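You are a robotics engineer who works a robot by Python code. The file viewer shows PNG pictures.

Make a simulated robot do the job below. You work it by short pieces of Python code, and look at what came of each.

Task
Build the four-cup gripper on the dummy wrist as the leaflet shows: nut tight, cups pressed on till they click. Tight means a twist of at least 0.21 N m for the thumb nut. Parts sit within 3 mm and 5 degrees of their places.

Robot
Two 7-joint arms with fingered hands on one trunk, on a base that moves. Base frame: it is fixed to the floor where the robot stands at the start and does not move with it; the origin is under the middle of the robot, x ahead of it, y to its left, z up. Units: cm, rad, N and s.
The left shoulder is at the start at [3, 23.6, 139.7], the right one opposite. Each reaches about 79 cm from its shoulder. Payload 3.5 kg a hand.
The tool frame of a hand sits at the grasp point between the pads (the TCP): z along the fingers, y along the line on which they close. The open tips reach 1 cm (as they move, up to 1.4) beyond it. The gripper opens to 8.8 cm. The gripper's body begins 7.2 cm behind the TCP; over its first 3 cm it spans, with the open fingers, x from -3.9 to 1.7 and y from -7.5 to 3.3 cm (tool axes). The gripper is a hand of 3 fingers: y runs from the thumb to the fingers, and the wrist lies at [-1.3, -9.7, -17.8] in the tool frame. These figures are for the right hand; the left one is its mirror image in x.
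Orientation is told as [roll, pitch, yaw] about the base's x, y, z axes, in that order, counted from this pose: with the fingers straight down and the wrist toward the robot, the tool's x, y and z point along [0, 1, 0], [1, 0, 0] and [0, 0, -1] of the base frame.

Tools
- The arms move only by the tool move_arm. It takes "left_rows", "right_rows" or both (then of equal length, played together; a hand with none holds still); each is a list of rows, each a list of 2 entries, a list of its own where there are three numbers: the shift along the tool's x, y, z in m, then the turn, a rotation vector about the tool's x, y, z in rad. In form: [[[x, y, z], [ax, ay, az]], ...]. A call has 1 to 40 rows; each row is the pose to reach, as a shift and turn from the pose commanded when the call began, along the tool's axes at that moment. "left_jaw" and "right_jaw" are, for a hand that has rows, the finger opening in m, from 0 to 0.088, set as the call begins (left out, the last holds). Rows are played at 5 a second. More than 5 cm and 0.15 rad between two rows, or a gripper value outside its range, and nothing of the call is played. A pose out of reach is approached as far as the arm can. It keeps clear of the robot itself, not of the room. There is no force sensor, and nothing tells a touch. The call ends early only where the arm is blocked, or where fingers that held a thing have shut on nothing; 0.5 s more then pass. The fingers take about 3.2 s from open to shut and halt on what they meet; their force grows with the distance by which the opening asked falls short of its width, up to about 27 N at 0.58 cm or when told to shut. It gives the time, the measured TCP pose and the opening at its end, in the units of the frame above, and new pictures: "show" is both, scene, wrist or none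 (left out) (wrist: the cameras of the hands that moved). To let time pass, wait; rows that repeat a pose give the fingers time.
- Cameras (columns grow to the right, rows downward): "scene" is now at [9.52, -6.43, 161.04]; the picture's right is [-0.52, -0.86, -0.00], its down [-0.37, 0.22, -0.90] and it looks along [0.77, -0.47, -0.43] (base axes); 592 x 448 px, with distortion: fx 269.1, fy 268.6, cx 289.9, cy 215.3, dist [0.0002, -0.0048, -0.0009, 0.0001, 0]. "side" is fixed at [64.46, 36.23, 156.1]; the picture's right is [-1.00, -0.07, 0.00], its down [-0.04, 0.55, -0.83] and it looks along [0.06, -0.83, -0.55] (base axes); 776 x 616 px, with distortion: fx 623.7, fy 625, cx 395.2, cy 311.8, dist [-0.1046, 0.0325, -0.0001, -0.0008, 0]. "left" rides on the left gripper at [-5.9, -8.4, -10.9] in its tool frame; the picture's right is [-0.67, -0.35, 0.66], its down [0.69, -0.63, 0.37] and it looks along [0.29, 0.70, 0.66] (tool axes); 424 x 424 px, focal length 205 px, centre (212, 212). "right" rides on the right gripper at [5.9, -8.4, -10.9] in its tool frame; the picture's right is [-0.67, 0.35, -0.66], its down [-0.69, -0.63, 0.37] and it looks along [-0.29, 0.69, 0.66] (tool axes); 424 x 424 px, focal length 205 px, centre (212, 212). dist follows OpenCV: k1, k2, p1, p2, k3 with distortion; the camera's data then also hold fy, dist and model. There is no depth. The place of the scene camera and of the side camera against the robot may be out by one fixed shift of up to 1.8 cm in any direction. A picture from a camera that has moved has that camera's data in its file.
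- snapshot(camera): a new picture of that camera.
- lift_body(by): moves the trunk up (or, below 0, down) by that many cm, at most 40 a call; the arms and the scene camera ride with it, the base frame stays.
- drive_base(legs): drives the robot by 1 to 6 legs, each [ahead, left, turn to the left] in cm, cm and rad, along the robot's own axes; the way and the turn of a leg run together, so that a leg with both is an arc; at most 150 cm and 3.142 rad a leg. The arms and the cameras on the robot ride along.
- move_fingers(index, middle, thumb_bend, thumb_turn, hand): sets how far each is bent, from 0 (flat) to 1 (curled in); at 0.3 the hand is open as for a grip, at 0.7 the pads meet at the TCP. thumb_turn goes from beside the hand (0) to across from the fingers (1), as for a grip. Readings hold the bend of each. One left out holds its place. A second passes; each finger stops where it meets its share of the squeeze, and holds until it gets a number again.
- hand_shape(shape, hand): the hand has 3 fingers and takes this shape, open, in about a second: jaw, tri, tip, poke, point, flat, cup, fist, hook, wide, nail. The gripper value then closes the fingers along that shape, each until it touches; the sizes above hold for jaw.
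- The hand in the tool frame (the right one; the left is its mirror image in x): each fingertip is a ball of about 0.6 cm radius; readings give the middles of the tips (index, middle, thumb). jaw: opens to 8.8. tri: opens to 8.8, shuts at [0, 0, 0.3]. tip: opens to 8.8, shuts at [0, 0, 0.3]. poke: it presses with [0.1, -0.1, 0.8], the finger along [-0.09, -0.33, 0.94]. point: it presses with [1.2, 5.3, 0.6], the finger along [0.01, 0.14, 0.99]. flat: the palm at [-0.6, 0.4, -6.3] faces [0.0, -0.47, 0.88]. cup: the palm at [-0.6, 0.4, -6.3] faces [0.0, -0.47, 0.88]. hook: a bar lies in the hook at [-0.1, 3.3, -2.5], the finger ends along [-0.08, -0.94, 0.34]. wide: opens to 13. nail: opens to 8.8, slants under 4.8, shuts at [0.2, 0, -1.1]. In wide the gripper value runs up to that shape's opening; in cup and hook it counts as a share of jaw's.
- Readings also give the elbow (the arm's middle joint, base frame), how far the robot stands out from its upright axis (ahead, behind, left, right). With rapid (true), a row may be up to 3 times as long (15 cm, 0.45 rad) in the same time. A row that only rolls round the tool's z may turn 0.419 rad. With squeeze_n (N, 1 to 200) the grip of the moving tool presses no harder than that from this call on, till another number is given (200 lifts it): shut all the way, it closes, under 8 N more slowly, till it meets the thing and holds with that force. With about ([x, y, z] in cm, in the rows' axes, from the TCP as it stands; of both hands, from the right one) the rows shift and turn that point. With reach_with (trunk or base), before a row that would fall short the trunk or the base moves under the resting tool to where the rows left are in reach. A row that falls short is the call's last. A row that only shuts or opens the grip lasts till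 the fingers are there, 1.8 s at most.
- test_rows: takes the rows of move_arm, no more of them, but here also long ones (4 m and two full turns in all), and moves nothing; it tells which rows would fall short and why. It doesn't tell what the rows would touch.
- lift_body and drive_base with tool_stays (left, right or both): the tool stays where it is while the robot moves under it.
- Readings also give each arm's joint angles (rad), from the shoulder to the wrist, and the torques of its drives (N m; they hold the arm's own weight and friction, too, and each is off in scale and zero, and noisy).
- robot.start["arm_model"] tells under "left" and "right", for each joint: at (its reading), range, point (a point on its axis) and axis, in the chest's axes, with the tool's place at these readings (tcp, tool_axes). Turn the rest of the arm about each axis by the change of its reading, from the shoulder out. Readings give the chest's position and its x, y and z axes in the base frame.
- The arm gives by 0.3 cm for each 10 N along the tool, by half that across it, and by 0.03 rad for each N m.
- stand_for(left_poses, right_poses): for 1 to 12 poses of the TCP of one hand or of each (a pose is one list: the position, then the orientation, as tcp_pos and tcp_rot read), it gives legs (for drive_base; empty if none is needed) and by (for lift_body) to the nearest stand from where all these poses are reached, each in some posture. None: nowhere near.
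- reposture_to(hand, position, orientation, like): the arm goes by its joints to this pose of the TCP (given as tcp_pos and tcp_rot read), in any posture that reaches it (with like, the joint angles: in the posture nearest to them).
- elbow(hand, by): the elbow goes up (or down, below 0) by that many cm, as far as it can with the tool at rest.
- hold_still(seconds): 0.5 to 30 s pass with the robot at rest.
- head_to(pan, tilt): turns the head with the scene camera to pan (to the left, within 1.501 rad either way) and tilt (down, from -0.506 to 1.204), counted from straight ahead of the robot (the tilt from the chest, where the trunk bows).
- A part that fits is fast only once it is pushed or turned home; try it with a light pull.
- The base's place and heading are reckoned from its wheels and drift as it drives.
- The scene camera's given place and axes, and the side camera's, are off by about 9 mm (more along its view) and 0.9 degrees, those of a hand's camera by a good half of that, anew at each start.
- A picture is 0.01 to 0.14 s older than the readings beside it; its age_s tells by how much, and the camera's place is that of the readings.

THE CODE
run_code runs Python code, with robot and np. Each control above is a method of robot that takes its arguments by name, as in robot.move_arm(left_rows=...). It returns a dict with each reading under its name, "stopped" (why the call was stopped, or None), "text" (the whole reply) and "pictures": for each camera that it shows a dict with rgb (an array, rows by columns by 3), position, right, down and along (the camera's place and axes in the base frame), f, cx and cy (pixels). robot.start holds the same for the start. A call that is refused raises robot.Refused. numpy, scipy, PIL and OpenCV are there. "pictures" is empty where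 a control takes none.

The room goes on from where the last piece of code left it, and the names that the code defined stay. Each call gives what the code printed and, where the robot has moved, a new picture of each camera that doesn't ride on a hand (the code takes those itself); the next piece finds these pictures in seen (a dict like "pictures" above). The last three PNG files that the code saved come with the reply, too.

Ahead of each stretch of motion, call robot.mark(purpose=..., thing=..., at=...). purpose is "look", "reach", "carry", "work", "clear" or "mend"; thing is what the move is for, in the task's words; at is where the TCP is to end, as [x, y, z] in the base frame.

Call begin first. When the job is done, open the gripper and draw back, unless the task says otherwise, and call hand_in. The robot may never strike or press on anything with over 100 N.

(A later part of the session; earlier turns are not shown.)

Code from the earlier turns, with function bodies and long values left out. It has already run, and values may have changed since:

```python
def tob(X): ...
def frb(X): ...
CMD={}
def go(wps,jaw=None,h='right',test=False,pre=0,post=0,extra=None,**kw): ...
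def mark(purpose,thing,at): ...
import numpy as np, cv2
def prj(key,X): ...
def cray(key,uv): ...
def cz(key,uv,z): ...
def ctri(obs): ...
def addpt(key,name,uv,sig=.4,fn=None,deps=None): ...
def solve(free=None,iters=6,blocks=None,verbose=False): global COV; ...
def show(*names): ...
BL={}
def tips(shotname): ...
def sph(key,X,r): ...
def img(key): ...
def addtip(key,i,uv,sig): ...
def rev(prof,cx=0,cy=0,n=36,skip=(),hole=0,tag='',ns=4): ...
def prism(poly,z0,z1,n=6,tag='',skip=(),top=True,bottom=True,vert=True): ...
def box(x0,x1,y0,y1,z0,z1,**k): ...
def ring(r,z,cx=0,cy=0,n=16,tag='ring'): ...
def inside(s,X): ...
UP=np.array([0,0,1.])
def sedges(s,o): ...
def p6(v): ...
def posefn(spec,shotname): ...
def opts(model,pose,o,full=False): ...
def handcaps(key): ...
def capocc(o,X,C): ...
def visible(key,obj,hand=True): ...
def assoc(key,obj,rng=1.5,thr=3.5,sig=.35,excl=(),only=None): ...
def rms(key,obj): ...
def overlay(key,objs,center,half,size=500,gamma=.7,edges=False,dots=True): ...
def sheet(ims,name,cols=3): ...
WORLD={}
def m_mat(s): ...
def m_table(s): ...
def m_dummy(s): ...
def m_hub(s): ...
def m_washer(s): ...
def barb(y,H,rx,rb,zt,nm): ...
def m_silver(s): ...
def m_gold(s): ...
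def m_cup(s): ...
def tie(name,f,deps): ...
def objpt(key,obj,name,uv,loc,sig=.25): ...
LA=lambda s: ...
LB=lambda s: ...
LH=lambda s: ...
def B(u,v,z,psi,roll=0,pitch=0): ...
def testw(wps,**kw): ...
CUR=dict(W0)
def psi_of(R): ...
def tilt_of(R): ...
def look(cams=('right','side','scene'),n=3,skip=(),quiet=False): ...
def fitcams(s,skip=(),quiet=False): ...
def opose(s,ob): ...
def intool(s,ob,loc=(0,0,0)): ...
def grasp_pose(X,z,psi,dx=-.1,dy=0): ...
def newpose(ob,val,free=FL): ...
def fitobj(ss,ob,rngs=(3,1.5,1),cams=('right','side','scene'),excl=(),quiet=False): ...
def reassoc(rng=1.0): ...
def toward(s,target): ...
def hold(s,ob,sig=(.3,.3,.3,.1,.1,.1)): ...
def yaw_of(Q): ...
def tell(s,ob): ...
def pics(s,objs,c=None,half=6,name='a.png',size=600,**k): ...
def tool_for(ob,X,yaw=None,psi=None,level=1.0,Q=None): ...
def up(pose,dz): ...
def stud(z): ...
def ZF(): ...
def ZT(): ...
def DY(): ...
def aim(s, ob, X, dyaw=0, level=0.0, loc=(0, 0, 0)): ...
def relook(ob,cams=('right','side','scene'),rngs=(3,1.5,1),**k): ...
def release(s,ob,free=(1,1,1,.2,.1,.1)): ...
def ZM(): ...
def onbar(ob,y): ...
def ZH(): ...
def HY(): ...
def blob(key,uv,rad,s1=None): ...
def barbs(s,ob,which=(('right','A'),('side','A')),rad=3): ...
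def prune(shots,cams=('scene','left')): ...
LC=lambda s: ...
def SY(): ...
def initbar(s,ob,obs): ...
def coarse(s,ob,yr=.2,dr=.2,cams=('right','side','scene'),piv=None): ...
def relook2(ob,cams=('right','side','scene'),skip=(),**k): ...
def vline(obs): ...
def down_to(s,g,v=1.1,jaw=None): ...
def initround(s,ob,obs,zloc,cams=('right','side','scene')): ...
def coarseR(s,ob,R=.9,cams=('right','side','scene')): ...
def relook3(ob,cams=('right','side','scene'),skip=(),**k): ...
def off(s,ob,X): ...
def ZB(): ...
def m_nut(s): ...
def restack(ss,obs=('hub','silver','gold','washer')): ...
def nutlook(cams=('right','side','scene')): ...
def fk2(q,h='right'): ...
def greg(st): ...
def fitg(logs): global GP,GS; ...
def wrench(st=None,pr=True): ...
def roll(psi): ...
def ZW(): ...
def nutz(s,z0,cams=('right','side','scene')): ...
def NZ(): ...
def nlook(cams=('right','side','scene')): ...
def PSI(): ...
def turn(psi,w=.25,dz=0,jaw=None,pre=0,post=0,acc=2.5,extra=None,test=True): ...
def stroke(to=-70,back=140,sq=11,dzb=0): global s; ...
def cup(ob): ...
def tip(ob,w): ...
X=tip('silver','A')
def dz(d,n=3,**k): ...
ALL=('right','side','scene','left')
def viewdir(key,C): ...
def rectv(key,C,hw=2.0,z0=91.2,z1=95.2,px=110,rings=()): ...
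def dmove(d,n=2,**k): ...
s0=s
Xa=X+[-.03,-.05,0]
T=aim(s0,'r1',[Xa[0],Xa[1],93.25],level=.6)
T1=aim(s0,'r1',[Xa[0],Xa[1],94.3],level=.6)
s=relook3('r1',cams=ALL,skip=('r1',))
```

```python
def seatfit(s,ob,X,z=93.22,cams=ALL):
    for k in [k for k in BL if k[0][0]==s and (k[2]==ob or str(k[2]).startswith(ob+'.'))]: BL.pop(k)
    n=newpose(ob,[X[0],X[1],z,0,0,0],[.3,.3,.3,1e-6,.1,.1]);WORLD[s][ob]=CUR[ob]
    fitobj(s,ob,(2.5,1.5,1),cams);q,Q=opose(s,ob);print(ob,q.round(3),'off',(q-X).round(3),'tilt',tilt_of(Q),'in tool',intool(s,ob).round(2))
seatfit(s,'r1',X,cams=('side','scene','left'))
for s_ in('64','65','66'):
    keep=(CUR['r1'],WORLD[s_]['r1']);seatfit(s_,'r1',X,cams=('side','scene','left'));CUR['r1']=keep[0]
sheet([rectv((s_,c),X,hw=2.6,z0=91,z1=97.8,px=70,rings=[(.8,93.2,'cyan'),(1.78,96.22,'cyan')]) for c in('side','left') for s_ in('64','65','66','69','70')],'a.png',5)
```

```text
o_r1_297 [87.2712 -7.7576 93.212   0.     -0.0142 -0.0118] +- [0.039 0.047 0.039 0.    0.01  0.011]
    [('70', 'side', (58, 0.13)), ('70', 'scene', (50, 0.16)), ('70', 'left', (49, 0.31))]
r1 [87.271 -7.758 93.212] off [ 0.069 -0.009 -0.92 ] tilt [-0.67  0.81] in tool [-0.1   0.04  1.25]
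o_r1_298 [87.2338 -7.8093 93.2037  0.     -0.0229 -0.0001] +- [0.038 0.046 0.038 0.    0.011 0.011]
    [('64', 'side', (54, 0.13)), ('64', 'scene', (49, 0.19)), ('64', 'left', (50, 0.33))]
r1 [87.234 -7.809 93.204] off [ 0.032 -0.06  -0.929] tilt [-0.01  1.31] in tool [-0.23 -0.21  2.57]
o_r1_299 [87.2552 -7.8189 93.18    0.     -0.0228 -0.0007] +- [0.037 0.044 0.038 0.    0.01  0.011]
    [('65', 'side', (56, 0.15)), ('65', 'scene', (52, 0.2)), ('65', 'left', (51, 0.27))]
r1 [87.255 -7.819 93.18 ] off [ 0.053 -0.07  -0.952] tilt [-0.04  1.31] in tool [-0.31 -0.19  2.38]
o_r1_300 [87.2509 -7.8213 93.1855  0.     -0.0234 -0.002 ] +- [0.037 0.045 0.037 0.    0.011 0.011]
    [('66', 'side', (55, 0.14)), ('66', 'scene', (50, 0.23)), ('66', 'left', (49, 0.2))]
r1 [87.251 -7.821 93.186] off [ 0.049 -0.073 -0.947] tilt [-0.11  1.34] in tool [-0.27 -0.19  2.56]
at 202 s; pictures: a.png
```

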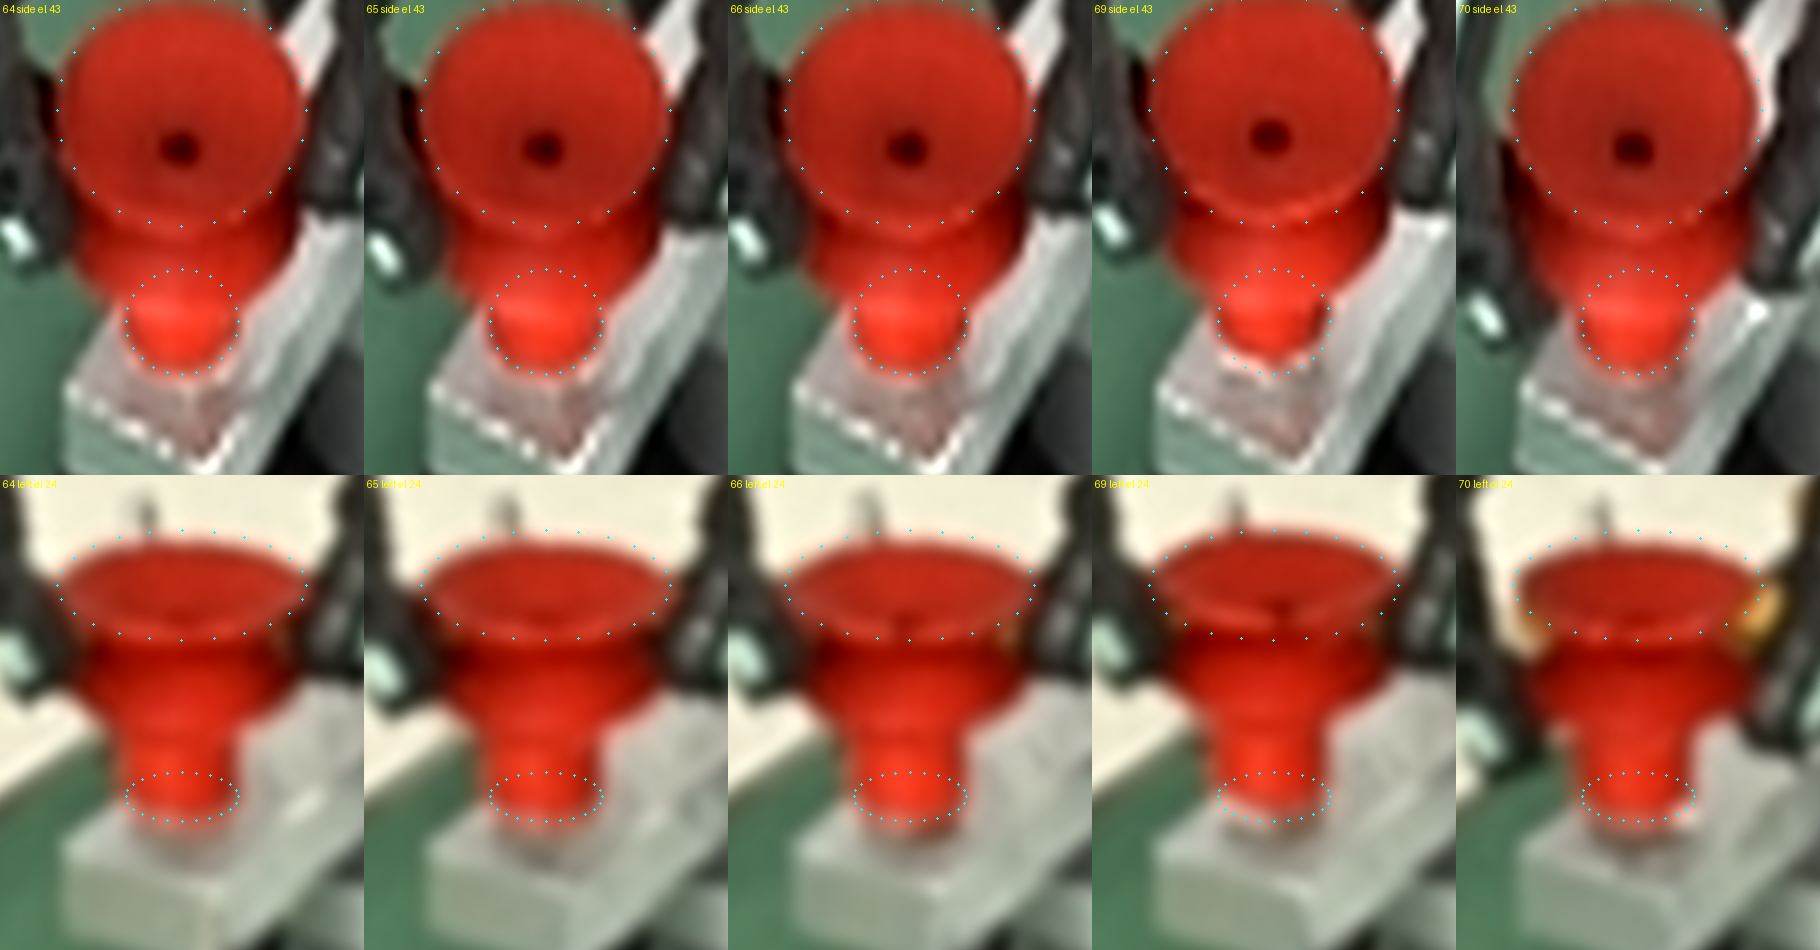

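```python
def hole(s_,X,z=93.22,c='side'):
    key=(s_,c);C=np.array([X[0],X[1],z+2.43]);uv=prj(key,C)[0];b,d=blob(key,uv,2.0 if c=='side' else 4,1.0 if c=='side' else 2.0)
    dv=viewdir(key,C);h=np.cross(UP,dv);h/=np.linalg.norm(h)
    J=np.array([prj(key,C+h*.5)[0]-prj(key,C-h*.5)[0],prj(key,C+UP*.5)[0]-prj(key,C-UP*.5)[0]]).T
    return np.linalg.solve(J,b-uv).round(3)
print({s_:hole(s_,X) for s_ in('64','65','66','67','69','70')})
P=grasp_pose(X,97.9,35,dx=-.1)
mark('clear','red cup',P[0])
go([],jaw=4.2,pre=1);wrench()
s=look(ALL,skip=('matT','r1'),quiet=True);print(hole(s,X));seatfit(s,'r1',X)
go([P],v=1.2);wrench()
s=look(ALL,skip=('matT','r1'),quiet=True);print(hole(s,X));seatfit(s,'r1',X)
pics(s,['r1'],X+[0,0,1.5],5,'a.png',500)
```

```text
{'64': array([0.003, 0.026]), '65': array([0.003, 0.026]), '66': array([0.003, 0.026]), '67': array([-0.022,  0.369]), '69': array([-0.038,  0.184]), '70': array([-0.052,  0.036])}
t 203.1 stop None | B [87.16 -7.72 94.45] rp [-0.009, -0.046] psi 34.89 open 4.12 | meas-cmd [ 0.06  0.06 -0.2 ] [-0.004 -0.002 -0.002]
   q [0.073, 0.719, 0.014, 2.302, 1.276, -1.705, 0.66] tau [4.4, 5.36, 3.83, 2.21, 0.02, 0.28, -0.07] elb [ 59.1 -30.9  99. ] chest [43.49, 0.16, 121.87] tips [[0.51, 2.66, 0.2], [-0.88, 2.7, 0.34], [0.01, -2.87, 0.33]]
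   TEXT ["right joints allow a turn about the tool's z of: [1.745, -4.887]"]
   hand exerts F [0.  0.3 0.1] M [-0.02 -0.02 -0.02] sd [0.86 0.72 0.76 0.08 0.08 0.07] res [-0.16 -0.6  -0.02  0.16 -0.03  0.02  0.  ]
[-0.024  0.031]
o_r1_304 [87.2131 -7.7376 93.2222  0.     -0.0141 -0.0029] +- [0.016 0.016 0.014 0.    0.006 0.004]
    [('71', 'right', (52, 0.26)), ('71', 'side', (71, 0.2)), ('71', 'scene', (56, 0.23)), ('71', 'left', (68, 0.32))]
r1 [87.213 -7.738 93.222] off [ 0.011  0.011 -0.91 ] tilt [-0.17  0.81] in tool [-0.01 -0.02  1.23]
t 204.8 stop None | B [87.2  -7.56 97.71] rp [-0.004, 0.003] psi 34.72 open 4.15 | meas-cmd [ 0.05  0.1  -0.19] [-0.005  0.001 -0.005]
   q [0.175, 0.812, 0.009, 2.321, 1.436, -1.843, 0.827] tau [5.14, 6.17, 4.4, 1.38, -0.01, 0.24, -0.05] elb [ 62.2 -31.8 101.5] chest [43.43, -0.04, 121.99] tips [[0.51, 2.66, 0.2], [-0.88, 2.7, 0.34], [0.01, -2.87, 0.33]]
   TEXT ["right joints allow a turn about the tool's z of: [0.873, -4.887]"]
   hand exerts F [ 0.3  0.2 -0.4] M [ 0.01  0.   -0.03] sd [0.83 0.75 0.81 0.08 0.08 0.07] res [-0.29 -0.46  0.15 -0.13 -0.03  0.02  0.02]
[-0.024  0.031]
o_r1_308 [87.2283 -7.7194 93.2054  0.      0.0225  0.0033] +- [0.02  0.023 0.017 0.    0.009 0.006]
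    [('72', 'right', (47, 0.22)), ('72', 'side', (71, 0.19)), ('72', 'scene', (55, 0.14)), ('72', 'left', (66, 0.35))]
r1 [87.228 -7.719 93.205] off [ 0.026  0.029 -0.927] tilt [ 0.19 -1.29] in tool [-0.07  0.01  4.52]
at 205 s; pictures: scene, side, a.png
```

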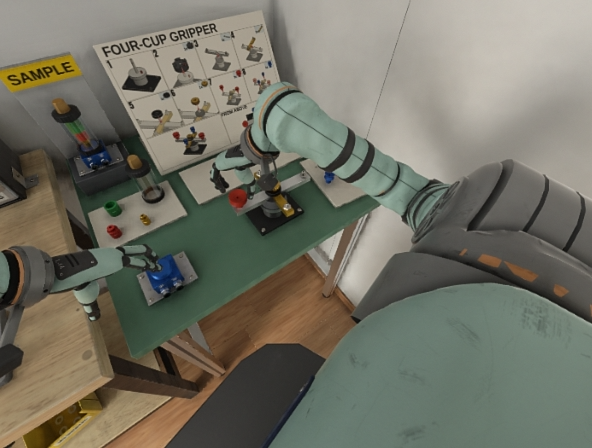

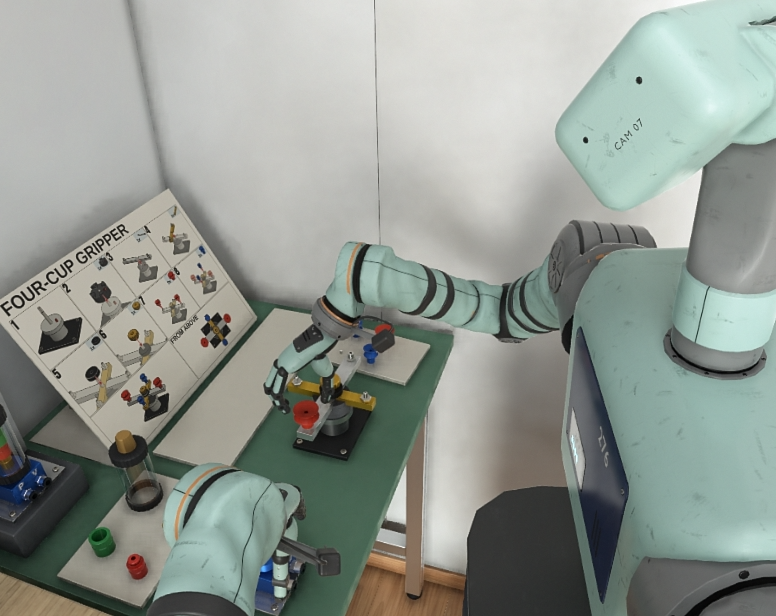

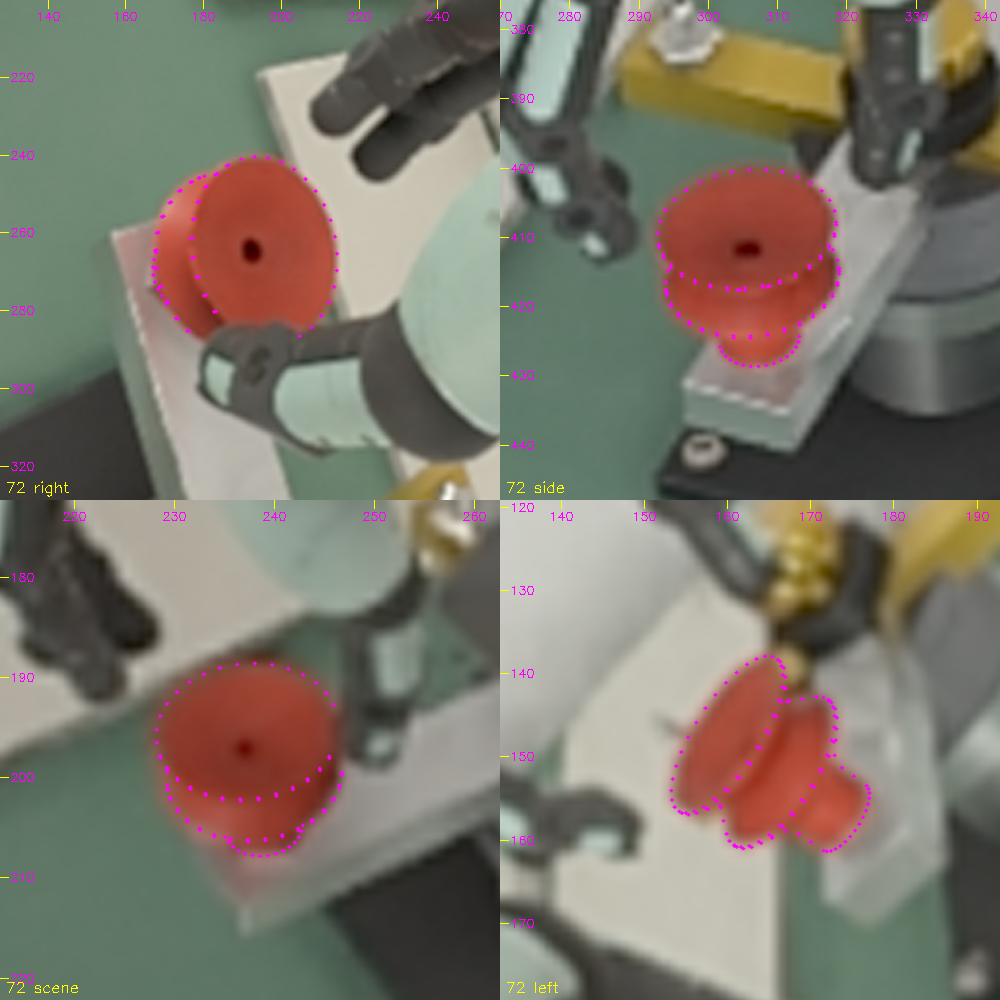

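```python
T=(frb(tob(P[0])+[-.03,-.08,-1.65]),P[1])
mark('work','red cup',T[0])
go([],jaw=0,pre=1,extra=dict(squeeze_n=10))
go([T],v=.35);wrench()
s=look(ALL,skip=('matT','r1'),quiet=True);seatfit(s,'r1',X)
pics(s,['r1'],X+[0,0,1.5],5,'a.png',500)
```

```text
t 206.9 stop None | B [87.2  -7.55 97.66] rp [-0.003, 0.001] psi 34.72 open 0.01 | meas-cmd [ 0.06  0.11 -0.24] [-0.003 -0.    -0.005]
   q [0.173, 0.81, 0.01, 2.321, 1.433, -1.84, 0.822] tau [5.29, 6.28, 4.18, 1.47, 0.0, 0.23, -0.06] elb [ 62.3 -32.1 101.2] chest [43.42, -0.04, 121.98] tips [[0.49, 0.44, 0.42], [-0.88, 0.17, 0.42], [-0.04, -0.38, 0.26]]
   TEXT ["right joints allow a turn about the tool's z of: [0.873, -4.887]"]
t 208.7 stop None | B [86.98 -7.51 97.29] rp [-0.004, -0.008] psi 34.84 open 0.01 | meas-cmd [-0.14  0.23  1.04] [-0.001 -0.009 -0.003]
   q [0.159, 0.794, 0.007, 2.311, 1.405, -1.815, 0.794] tau [-3.33, 4.8, -4.03, -3.96, 0.38, -1.42, -0.25] elb [ 62.  -31.9 100.8] chest [43.05, 0.19, 121.96] tips [[0.54, 0.45, 0.26], [-0.93, 0.04, 0.35], [-0.02, -0.11, 0.17]]
   TEXT ["right joints allow a turn about the tool's z of: [1.571, -4.887]"]
   hand exerts F [  2.    2.7 -29.8] M [-0.05 -0.02 -0.01] sd [0.83 0.74 0.8  0.08 0.08 0.07] res [-8.7  -1.7  -8.08 -5.79  0.35 -1.65 -0.18]
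o_r1_312 [87.1972 -7.7628 93.1884  0.      0.01    0.0257] +- [0.021 0.022 0.021 0.    0.008 0.007]
    [('73', 'right', (37, 0.23)), ('73', 'side', (59, 0.25)), ('73', 'scene', (46, 0.14)), ('73', 'left', (55, 0.36))]
r1 [87.197 -7.763 93.188] off [-0.005 -0.014 -0.944] tilt [ 1.47 -0.58] in tool [-0.19  0.    3.99]
at 209 s; pictures: scene, side, a.png
```

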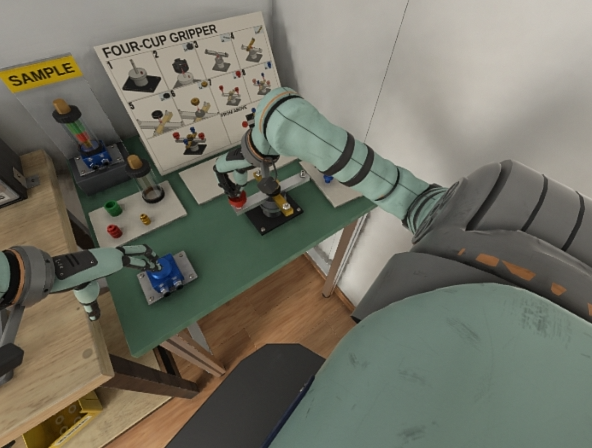

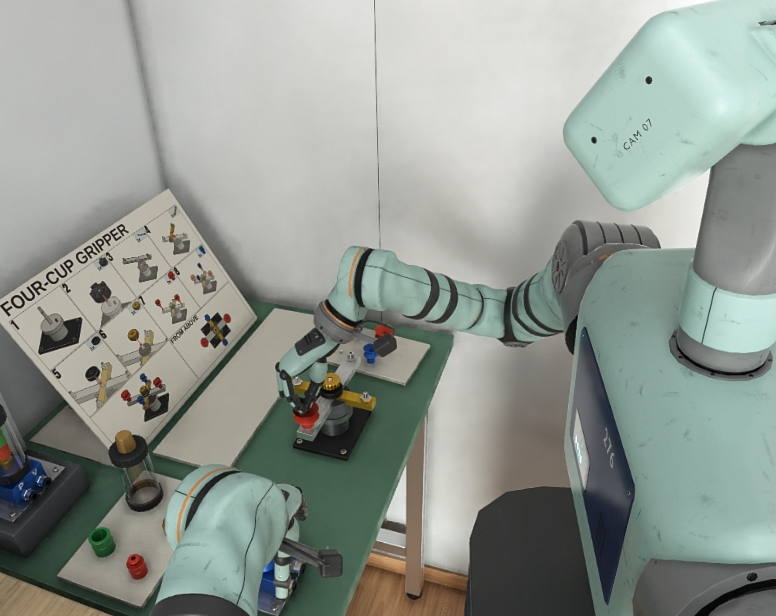

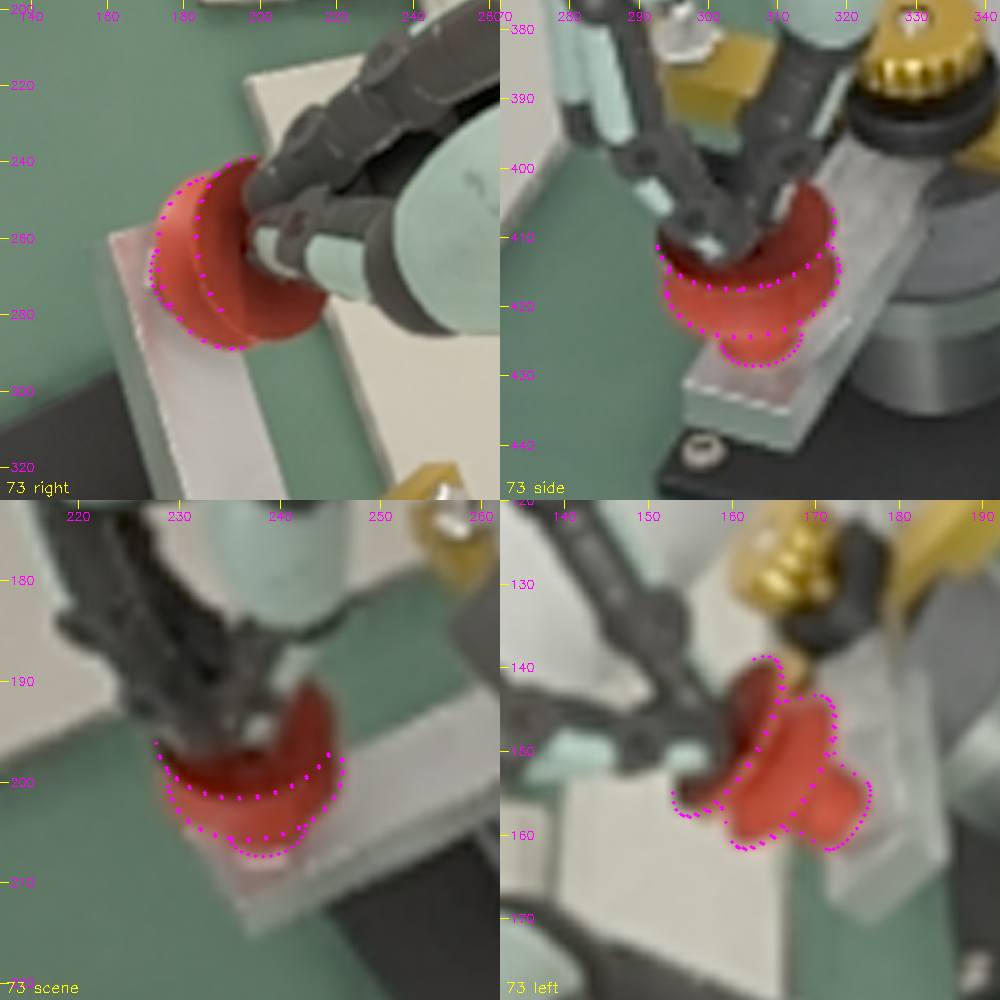

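```python
XA=X.copy()
CUR['r1']=('red','o_r1_304')
g=grasp_pose(cup('r2'),ZM()+2.95,0,dx=-.15,dy=.05)
wps=[B(87.1,-7.8,99.8,35),B(86.2,-34.5,98.6,3),up(g,4.0)]
t=go(wps,test=True)
if 'every row' in t:
    mark('reach','red cup',g[0])
    go(wps,jaw=4.4)
    s=look(ALL);print(hole(s,XA));tell(s,'r2');pics(s,['r2','b1','b2'],cup('r2')+[2,2,3],7,'a.png',500)
```

```text
12 rows: every row is in reach
right fingertips at the last pose, as now bent (base frame): [[75.3, -57.1, 92.3], [74.6, -58.4, 92.3], [74.6, -57.5, 92.4]]
t 211.7 stop None | B [ 85.83 -38.6   92.5 ] rp [-0.002, 0.001] psi -0.11 open 4.27 | meas-cmd [-0.09  0.22 -0.13] [-0.002  0.001 -0.002]
   q [-0.237, 0.686, 0.73, 1.901, 1.381, -1.632, 0.349] tau [1.49, 10.22, 4.29, 2.21, 0.1, 0.3, -0.05] elb [ 49.7 -34.  100.3] chest [43.35, -0.04, 121.93] tips [[0.53, 2.87, 0.32], [-0.98, 2.82, 0.44], [0.05, -2.88, 0.27]]
   TEXT ["right joints allow a turn about the tool's z of: [3.316, -4.363]"]
shot 74 tool [ 85.879 -38.682  92.47 ] psi -0.22 tilt [0.15 0.05] tool-cmd [-0.049  0.138 -0.164] tool-meas [ 0.044 -0.084 -0.03 ] d [ 0.0701 -0.071  -0.0609 -0.0005  0.0001 -0.0002] sd [0.007  0.0064 0.0097]
    {'matA': (48, 0.11), 'matB': (29, 0.05), 'matT': (10, 0.67), 'dummy': (6, 0.29), 'silver': (12, 0.26), 'r2': (42, 0.29), 'b1': (58, 0.12), 'b2': (64, 0.21)}
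[-0.024  0.031]
r2 at [ 85.978 -38.97   85.686] yaw 0.00 tilt [0. 0.] in tool [-0.282  0.118  6.785]
at 212 s; pictures: scene, side, a.png
```

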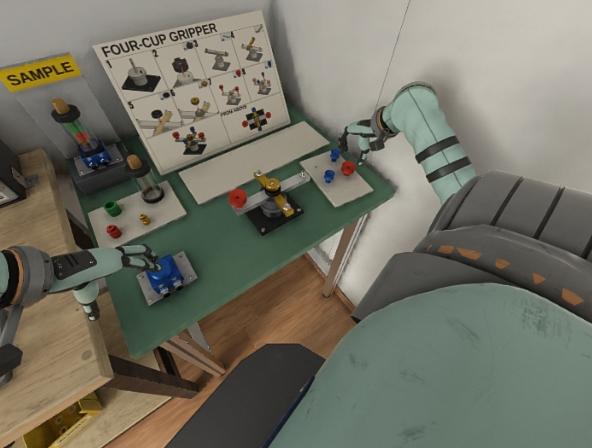

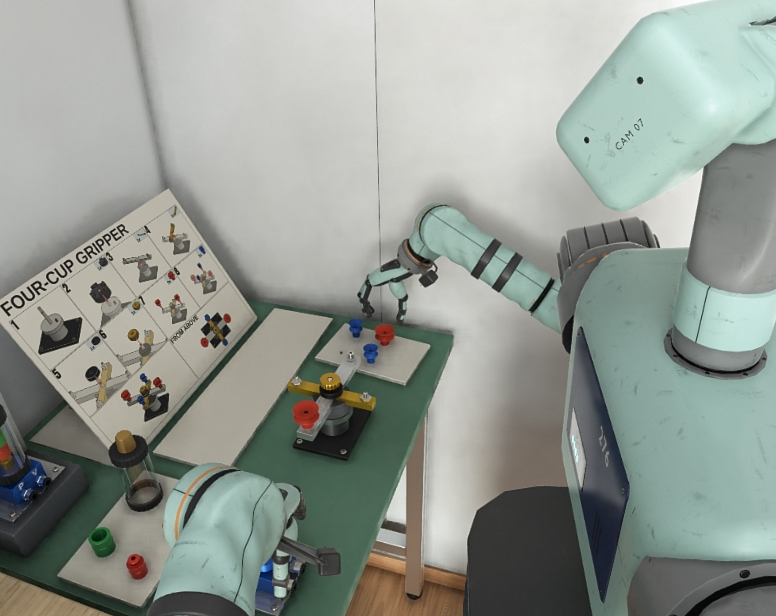

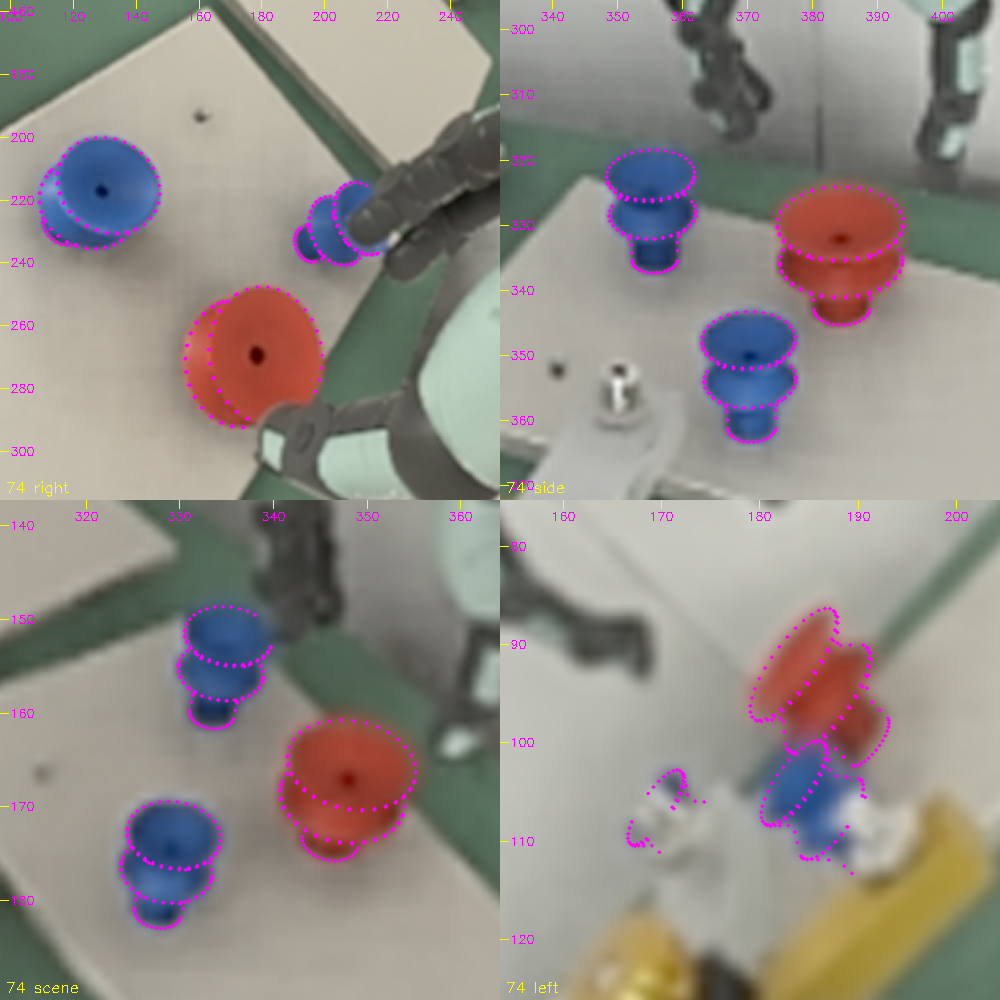

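```python
down_to(s,g,v=1.2)
s=look();rr=rms((s,'right'),'r2');print(rr);tell(s,'r2');it=intool(s,'r2')
pics(s,['r2'],cup('r2')+[0,0,2.5],5,'b.png',400)
if rr and rr[0]>35 and rr[1]<.5 and abs(it[0]+.15)<.2 and abs(it[1])<.25:
    go([],jaw=0,pre=1,extra=dict(squeeze_n=11));wrench()
    s=relook3('r2',skip=('r2',))
    pics(s,['r2'],cup('r2')+[0,0,2.5],5,'a.png',500)
```

```text
t 213.3 stop None | B [ 86.01 -38.9   88.53] rp [-0.002, 0.001] psi -0.11 open 4.27 | meas-cmd [ 0.03  0.06 -0.08] [-0.002  0.001 -0.002]
   q [-0.223, 0.616, 0.693, 1.829, 1.292, -1.531, 0.232] tau [1.53, 10.1, 4.09, 2.6, 0.15, 0.28, -0.06] elb [ 49.6 -32.3  98.8] chest [43.34, -0.04, 121.93] tips [[0.53, 2.87, 0.32], [-0.98, 2.82, 0.44], [0.05, -2.88, 0.27]]
   TEXT ["right joints allow a turn about the tool's z of: [3.142, -4.363]"]
shot 75 tool [ 86.019 -38.863  88.512] psi -0.19 tilt [ 0.12 -0.01] tool-cmd [ 0.042  0.096 -0.102] tool-meas [ 0.011  0.034 -0.018] d [-0.0778 -0.1113  0.0874  0.0011 -0.0017 -0.0013] sd [0.0063 0.0042 0.0077]
    {'matA': (42, 0.15), 'matB': (32, 0.14), 'matT': (11, 0.25), 'dummy': (7, 0.28), 'silver': (7, 0.35), 'r2': (53, 0.38), 'b1': (9, 0.1), 'b2': (70, 0.29)}
(53, 0.38)
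r2 at [ 85.978 -38.97   85.686] yaw 0.00 tilt [0. 0.] in tool [-0.108 -0.035  2.826]
t 214.7 stop None | B [ 86.01 -38.9   88.54] rp [-0.002, 0.001] psi -0.11 open 2.93 | meas-cmd [ 0.03  0.06 -0.07] [-0.002  0.001 -0.002]
   q [-0.223, 0.616, 0.693, 1.831, 1.292, -1.531, 0.232] tau [1.18, 9.63, 4.13, 2.66, 0.24, 0.32, -0.06] elb [ 49.6 -32.3  98.8] chest [43.35, -0.05, 121.93] tips [[0.54, 1.99, 0.25], [-0.92, 2.03, 0.38], [0.02, -2.12, 0.19]]
   TEXT ["right joints allow a turn about the tool's z of: [3.142, -4.363]"]
   hand exerts F [-0.   0.2  0.5] M [0.01 0.01 0.  ] sd [0.96 0.51 0.74 0.07 0.08 0.07] res [0.35 0.11 0.12 0.1  0.07 0.02 0.01]
shot 76 tool [ 86.051 -38.866  88.517] psi -0.17 tilt [0.14 0.05] tool-cmd [ 0.074  0.093 -0.097] tool-meas [ 0.043  0.031 -0.023] d [-0.0453 -0.1134  0.0918  0.0002 -0.0014 -0.0011] sd [0.0077 0.0047 0.0089]
    {'matA': (42, 0.09), 'matB': (29, 0.19), 'dummy': (6, 0.26), 'silver': (7, 0.38), 'b1': (19, 0.12), 'b2': (69, 0.3)}
h_r2_320 [-0.0525 -0.0099 -2.7387  0.0029  0.0132  0.0323] +- [0.025 0.025 0.03  0.    0.008 0.008]
    [('76', 'right', (41, 0.33)), ('76', 'side', (59, 0.17)), ('76', 'scene', (54, 0.08))]
r2 at [ 85.992 -38.878  85.779] yaw 0.01 tilt [ 1.99 -0.71] in tool [-0.01  -0.052  2.739]
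at 215 s; pictures: scene, side, b.png, a.png
```

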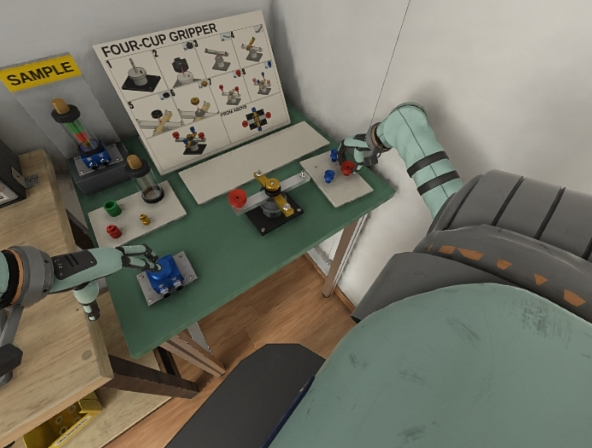

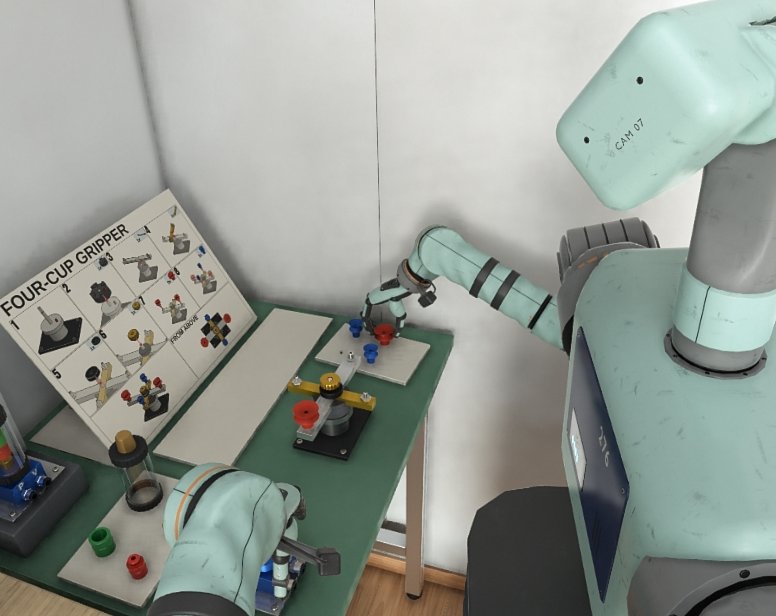

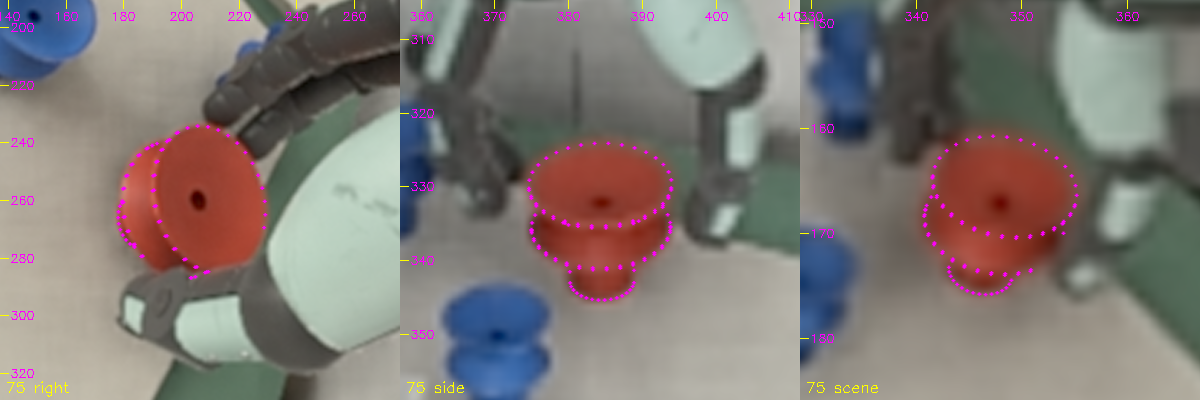

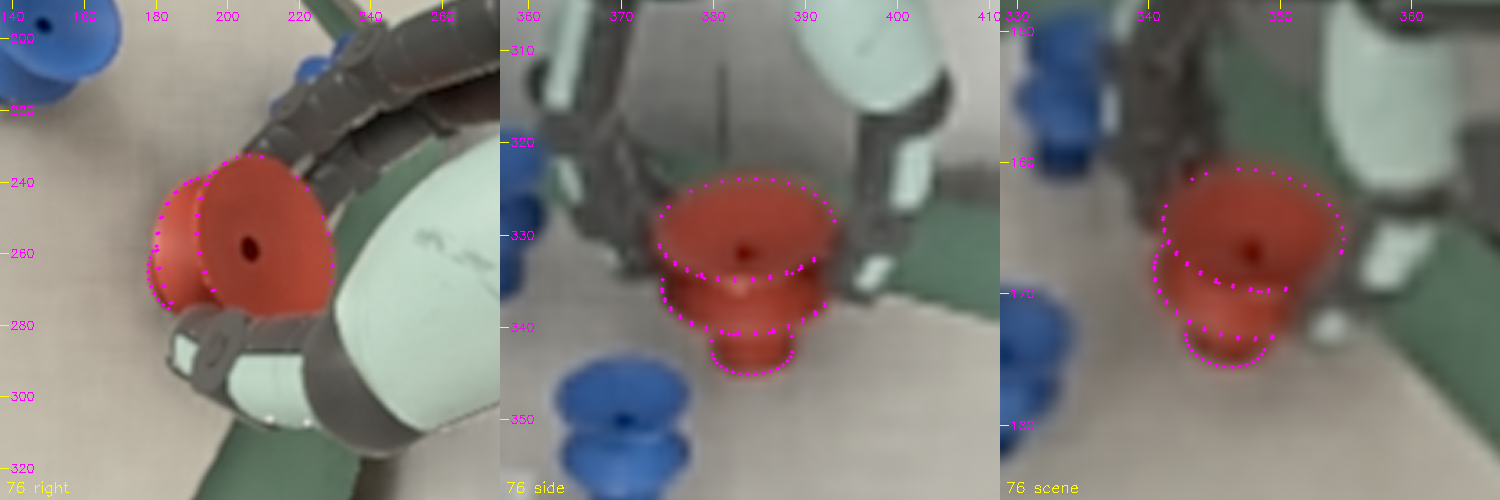

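```python
X=tip('silver','B');print(X)
for s_,c_ in(('74','side'),('74','scene'),('60','right'),('55','right'),('56','right')):
    key=(s_,c_);uv=prj(key,X)[0];b,d=blob(key,uv,4 if c_=='right' else 1.5,2.5 if c_=='right' else .7);print(key,(b-uv).round(2),d)
T=tool_for('r2',X+[0,0,.65],psi=30,level=1.0)
wps=[up(CMD['right'],6),tool_for('r2',[86.5,-30.5,96.3],psi=22),tool_for('r2',X+[0,0,2.2],psi=30),T]
t=go(wps,test=True)
if 'every row' in t:
    mark('carry','red cup',T[0]+[0,0,-1.5])
    go(wps);w0=wrench()
    s=relook3('r2',cams=ALL);print(cup('r2')-X)
    pics(s,['r2','silver'],X+[0,0,1],4,'a.png',600)
```

```text
[ 86.8582 -24.1349  94.1312]
('74', 'side') [ 0.17 -0.03] -32.31813
('74', 'scene') [ 0.54 -0.42] -8.995094
('60', 'right') [-0.82  0.43] -36.16939
('55', 'right') [-0.75  0.95] -35.112717
('56', 'right') [3.84 0.31] -1.8723145
8 rows: every row is in reach
right fingertips at the last pose, as now bent (base frame): [[80.8, -42.3, 97.2], [81.1, -43.7, 97.1], [76.9, -44.0, 97.1]]
t 216.8 stop None | B [ 86.7  -24.14  97.31] rp [-0.013, -0.029] psi 29.85 open 2.86 | meas-cmd [-0.1  -0.03 -0.21] [-0.001  0.003 -0.003]
   q [-0.161, 0.796, 0.527, 2.15, 1.641, -1.73, 0.33] tau [2.74, 8.26, 4.21, 1.68, 0.11, 0.4, -0.08] elb [ 53.1 -35.3 101.9] chest [43.4, 0.07, 121.91] tips [[0.5, 2.13, 0.4], [-0.9, 2.05, 0.26], [0.07, -2.2, 0.24]]
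   TEXT ["right joints allow a turn about the tool's z of: [1.396, -4.538]"]
   hand exerts F [ 1.4  0.8 -0.9] M [-0.02 -0.01 -0.  ] sd [0.97 0.57 0.8  0.07 0.08 0.07] res [ 0.56 -0.73 -0.24  0.06 -0.03  0.1  -0.01]
shot 77 tool [ 86.703 -24.076  97.314] psi 29.89 tilt [-1.74 -0.15] tool-cmd [-0.101  0.037 -0.206] tool-meas [-0.001  0.066  0.004] d [-0.0321  0.0618 -0.0095 -0.0012 -0.0007  0.0022] sd [0.0047 0.0051 0.0057]
    {'matA': (48, 0.14), 'matB': (18, 0.23), 'matC': (46, 0.16), 'dummy': (49, 0.29), 'hub': (42, 0.26), 'washer': (33, 0.27), 'silver': (45, 0.25), 'gold': (38, 0.27), 'nut': (72, 0.5), 'r1': (67, 0.33), 'b1': (70, 0.19), 'b2': (67, 0.19)}
h_r2_324 [-0.0605 -0.0478 -2.743   0.0029 -0.0074  0.0266] +- [0.019 0.022 0.017 0.    0.008 0.007]
    [('77', 'right', (41, 0.4)), ('77', 'side', (59, 0.15)), ('77', 'scene', (58, 0.15)), ('77', 'left', (50, 0.26))]
r2 at [ 86.758 -24.14   94.571] yaw 30.03 tilt [-0.63  0.97] in tool [-0.048 -0.061  2.743]
[-0.1005 -0.0052  0.44  ]
at 217 s; pictures: scene, side, a.png
```

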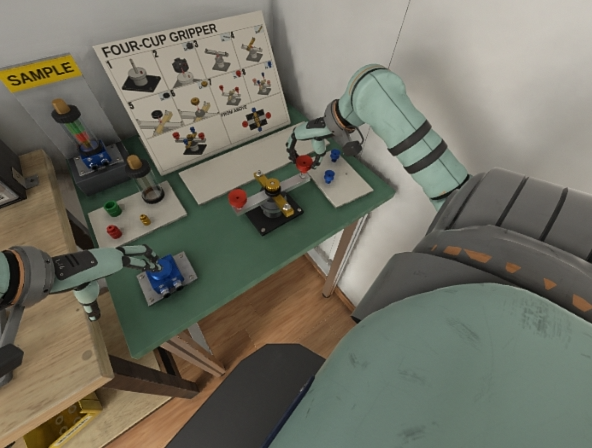

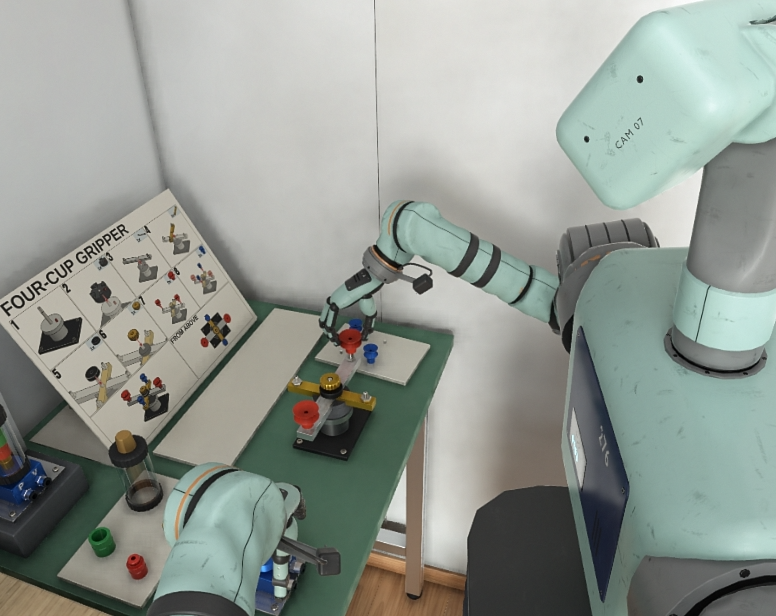

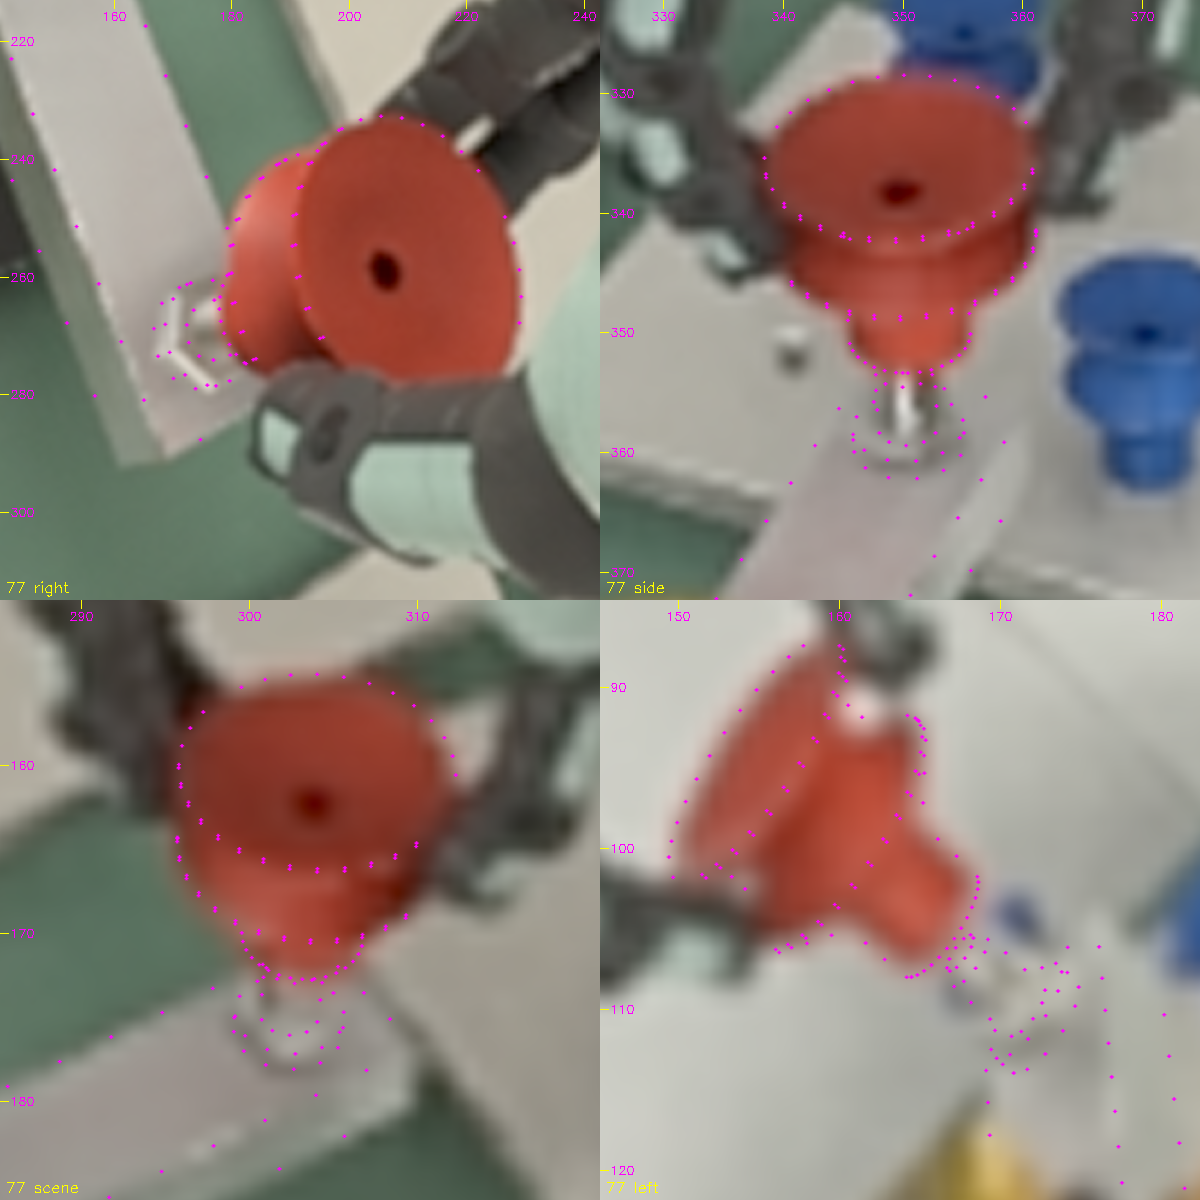

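```python
def slide_on(ob,X,z=93.05,bias=(-.03,-.04),cams=ALL):
    global s
    s0=s;Xa=X+[*bias,0]
    T=aim(s0,ob,[Xa[0],Xa[1],z],level=.6);T1=aim(s0,ob,[Xa[0],Xa[1],X[2]+.25],level=.6)
    mark('work','red cup' if ob[0]=='r' else 'blue cup',T[0])
    go([T1,T],v=.35,blend=.1);w=wrench();print('net',(w-w0)[:3].round(1))
    s=relook3(ob,cams=cams,skip=(ob,));print(cup(ob)-X,hole(s,X));return w
w=slide_on('r2',X)
if cup('r2')[2]<93.35:
    d=float(np.clip((12.5+(w-w0)[2])/17.5,.3,.7));print('press',d)
    w=dmove([0,0,-d],3,jaw=0,extra=dict(squeeze_n=14));print('net',(w-w0)[:3].round(1))
    s=relook3('r2',cams=ALL,skip=('r2',));print(cup('r2')-X,hole(s,X))
pics(s,['r2'],X,4,'a.png',500)
```

```text
t 218.3 stop None | B [ 86.93 -24.08  96.06] rp [-0.006, -0.036] psi 29.79 open 2.87 | meas-cmd [0.03 0.1  0.06] [-0.003 -0.006 -0.004]
   q [-0.161, 0.761, 0.515, 2.126, 1.611, -1.705, 0.283] tau [1.96, 8.59, 3.55, 1.09, -0.02, 0.08, -0.09] elb [ 52.8 -34.2 101.1] chest [43.36, 0.11, 121.86] tips [[0.5, 2.13, 0.4], [-0.9, 2.05, 0.26], [0.07, -2.2, 0.24]]
   TEXT ["right joints allow a turn about the tool's z of: [3.84, -4.538]"]
   hand exerts F [ 1.2  0.  -3.1] M [-0.    0.02 -0.01] sd [0.97 0.56 0.79 0.07 0.08 0.07] res [-0.21 -0.24 -0.79 -0.74 -0.18 -0.22 -0.02]
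net [-0.2 -0.7 -2.3]
shot 78 tool [ 86.884 -24.099  96.036] psi 29.88 tilt [-1.82 -0.78] tool-cmd [-0.01   0.079  0.038] tool-meas [-0.042 -0.02  -0.024] d [-0.0479  0.0631 -0.0195  0.0015 -0.0003  0.0001] sd [0.0043 0.0047 0.005 ]
    {'matA': (44, 0.11), 'matB': (16, 0.1), 'matC': (43, 0.22), 'dummy': (47, 0.35), 'hub': (36, 0.31), 'washer': (35, 0.25), 'silver': (41, 0.22), 'gold': (37, 0.22), 'nut': (69, 0.5), 'r1': (68, 0.28), 'b1': (70, 0.18), 'b2': (69, 0.26)}
h_r2_328 [-0.0957  0.0177 -2.7111  0.0029  0.0109  0.0325] +- [0.018 0.02  0.017 0.    0.007 0.007]
    [('78', 'right', (43, 0.32)), ('78', 'side', (60, 0.15)), ('78', 'scene', (60, 0.15)), ('78', 'left', (47, 0.3))]
r2 at [ 86.878 -24.094  93.324] yaw 30.05 tilt [ 0.11 -0.4 ] in tool [ 0.018 -0.096  2.711]
[ 0.0198  0.041  -0.8077] [-0.056  0.094]
press 0.5848358143575876
t 219.1 stop None | B [ 86.97 -23.98  95.75] rp [-0.009, -0.037] psi 29.68 open 2.91 | meas-cmd [0.08 0.19 0.34] [-0.006 -0.007 -0.006]
   q [-0.161, 0.754, 0.51, 2.124, 1.6, -1.698, 0.274] tau [-0.6, 5.95, 0.82, 0.19, -0.14, -0.47, -0.1] elb [ 52.7 -34.2 100.7] chest [43.27, 0.18, 122.09] tips [[0.55, 2.04, 0.31], [-0.89, 1.93, 0.26], [0.07, -2.2, 0.24]]
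   TEXT ["right joints allow a turn about the tool's z of: [3.84, -4.538]"]
   hand exerts F [  1.    1.9 -11.5] M [-0.07 -0.03 -0.08] sd [0.97 0.56 0.79 0.07 0.08 0.07] res [-2.79 -2.79 -3.45 -1.71 -0.3  -0.77 -0.03]
net [ -0.4   1.1 -10.6]
shot 79 tool [ 86.843 -24.031  95.822] psi 29.86 tilt [-1.99 -0.62] tool-cmd [-0.051  0.147  0.408] tool-meas [-0.132 -0.046  0.072] d [-0.0946  0.0316  0.0776  0.0008 -0.0007  0.0002] sd [0.0042 0.0046 0.0049]
    {'matA': (43, 0.09), 'matB': (16, 0.16), 'matC': (45, 0.25), 'dummy': (44, 0.37), 'hub': (35, 0.32), 'washer': (32, 0.3), 'silver': (42, 0.17), 'gold': (37, 0.24), 'nut': (73, 0.5), 'r1': (68, 0.32), 'b1': (70, 0.19), 'b2': (69, 0.27)}
h_r2_332 [-0.1268 -0.0431 -2.5786  0.0029 -0.0066  0.0294] +- [0.019 0.02  0.017 0.    0.007 0.007]
    [('79', 'right', (41, 0.17)), ('79', 'side', (59, 0.13)), ('79', 'scene', (61, 0.17)), ('79', 'left', (44, 0.36))]
r2 at [ 86.844 -24.104  93.241] yaw 30.00 tilt [-0.71  0.55] in tool [-0.043 -0.127  2.579]
[-0.0145  0.0312 -0.8905] [-0.03  -0.028]
at 219 s; pictures: scene, side, a.png
```

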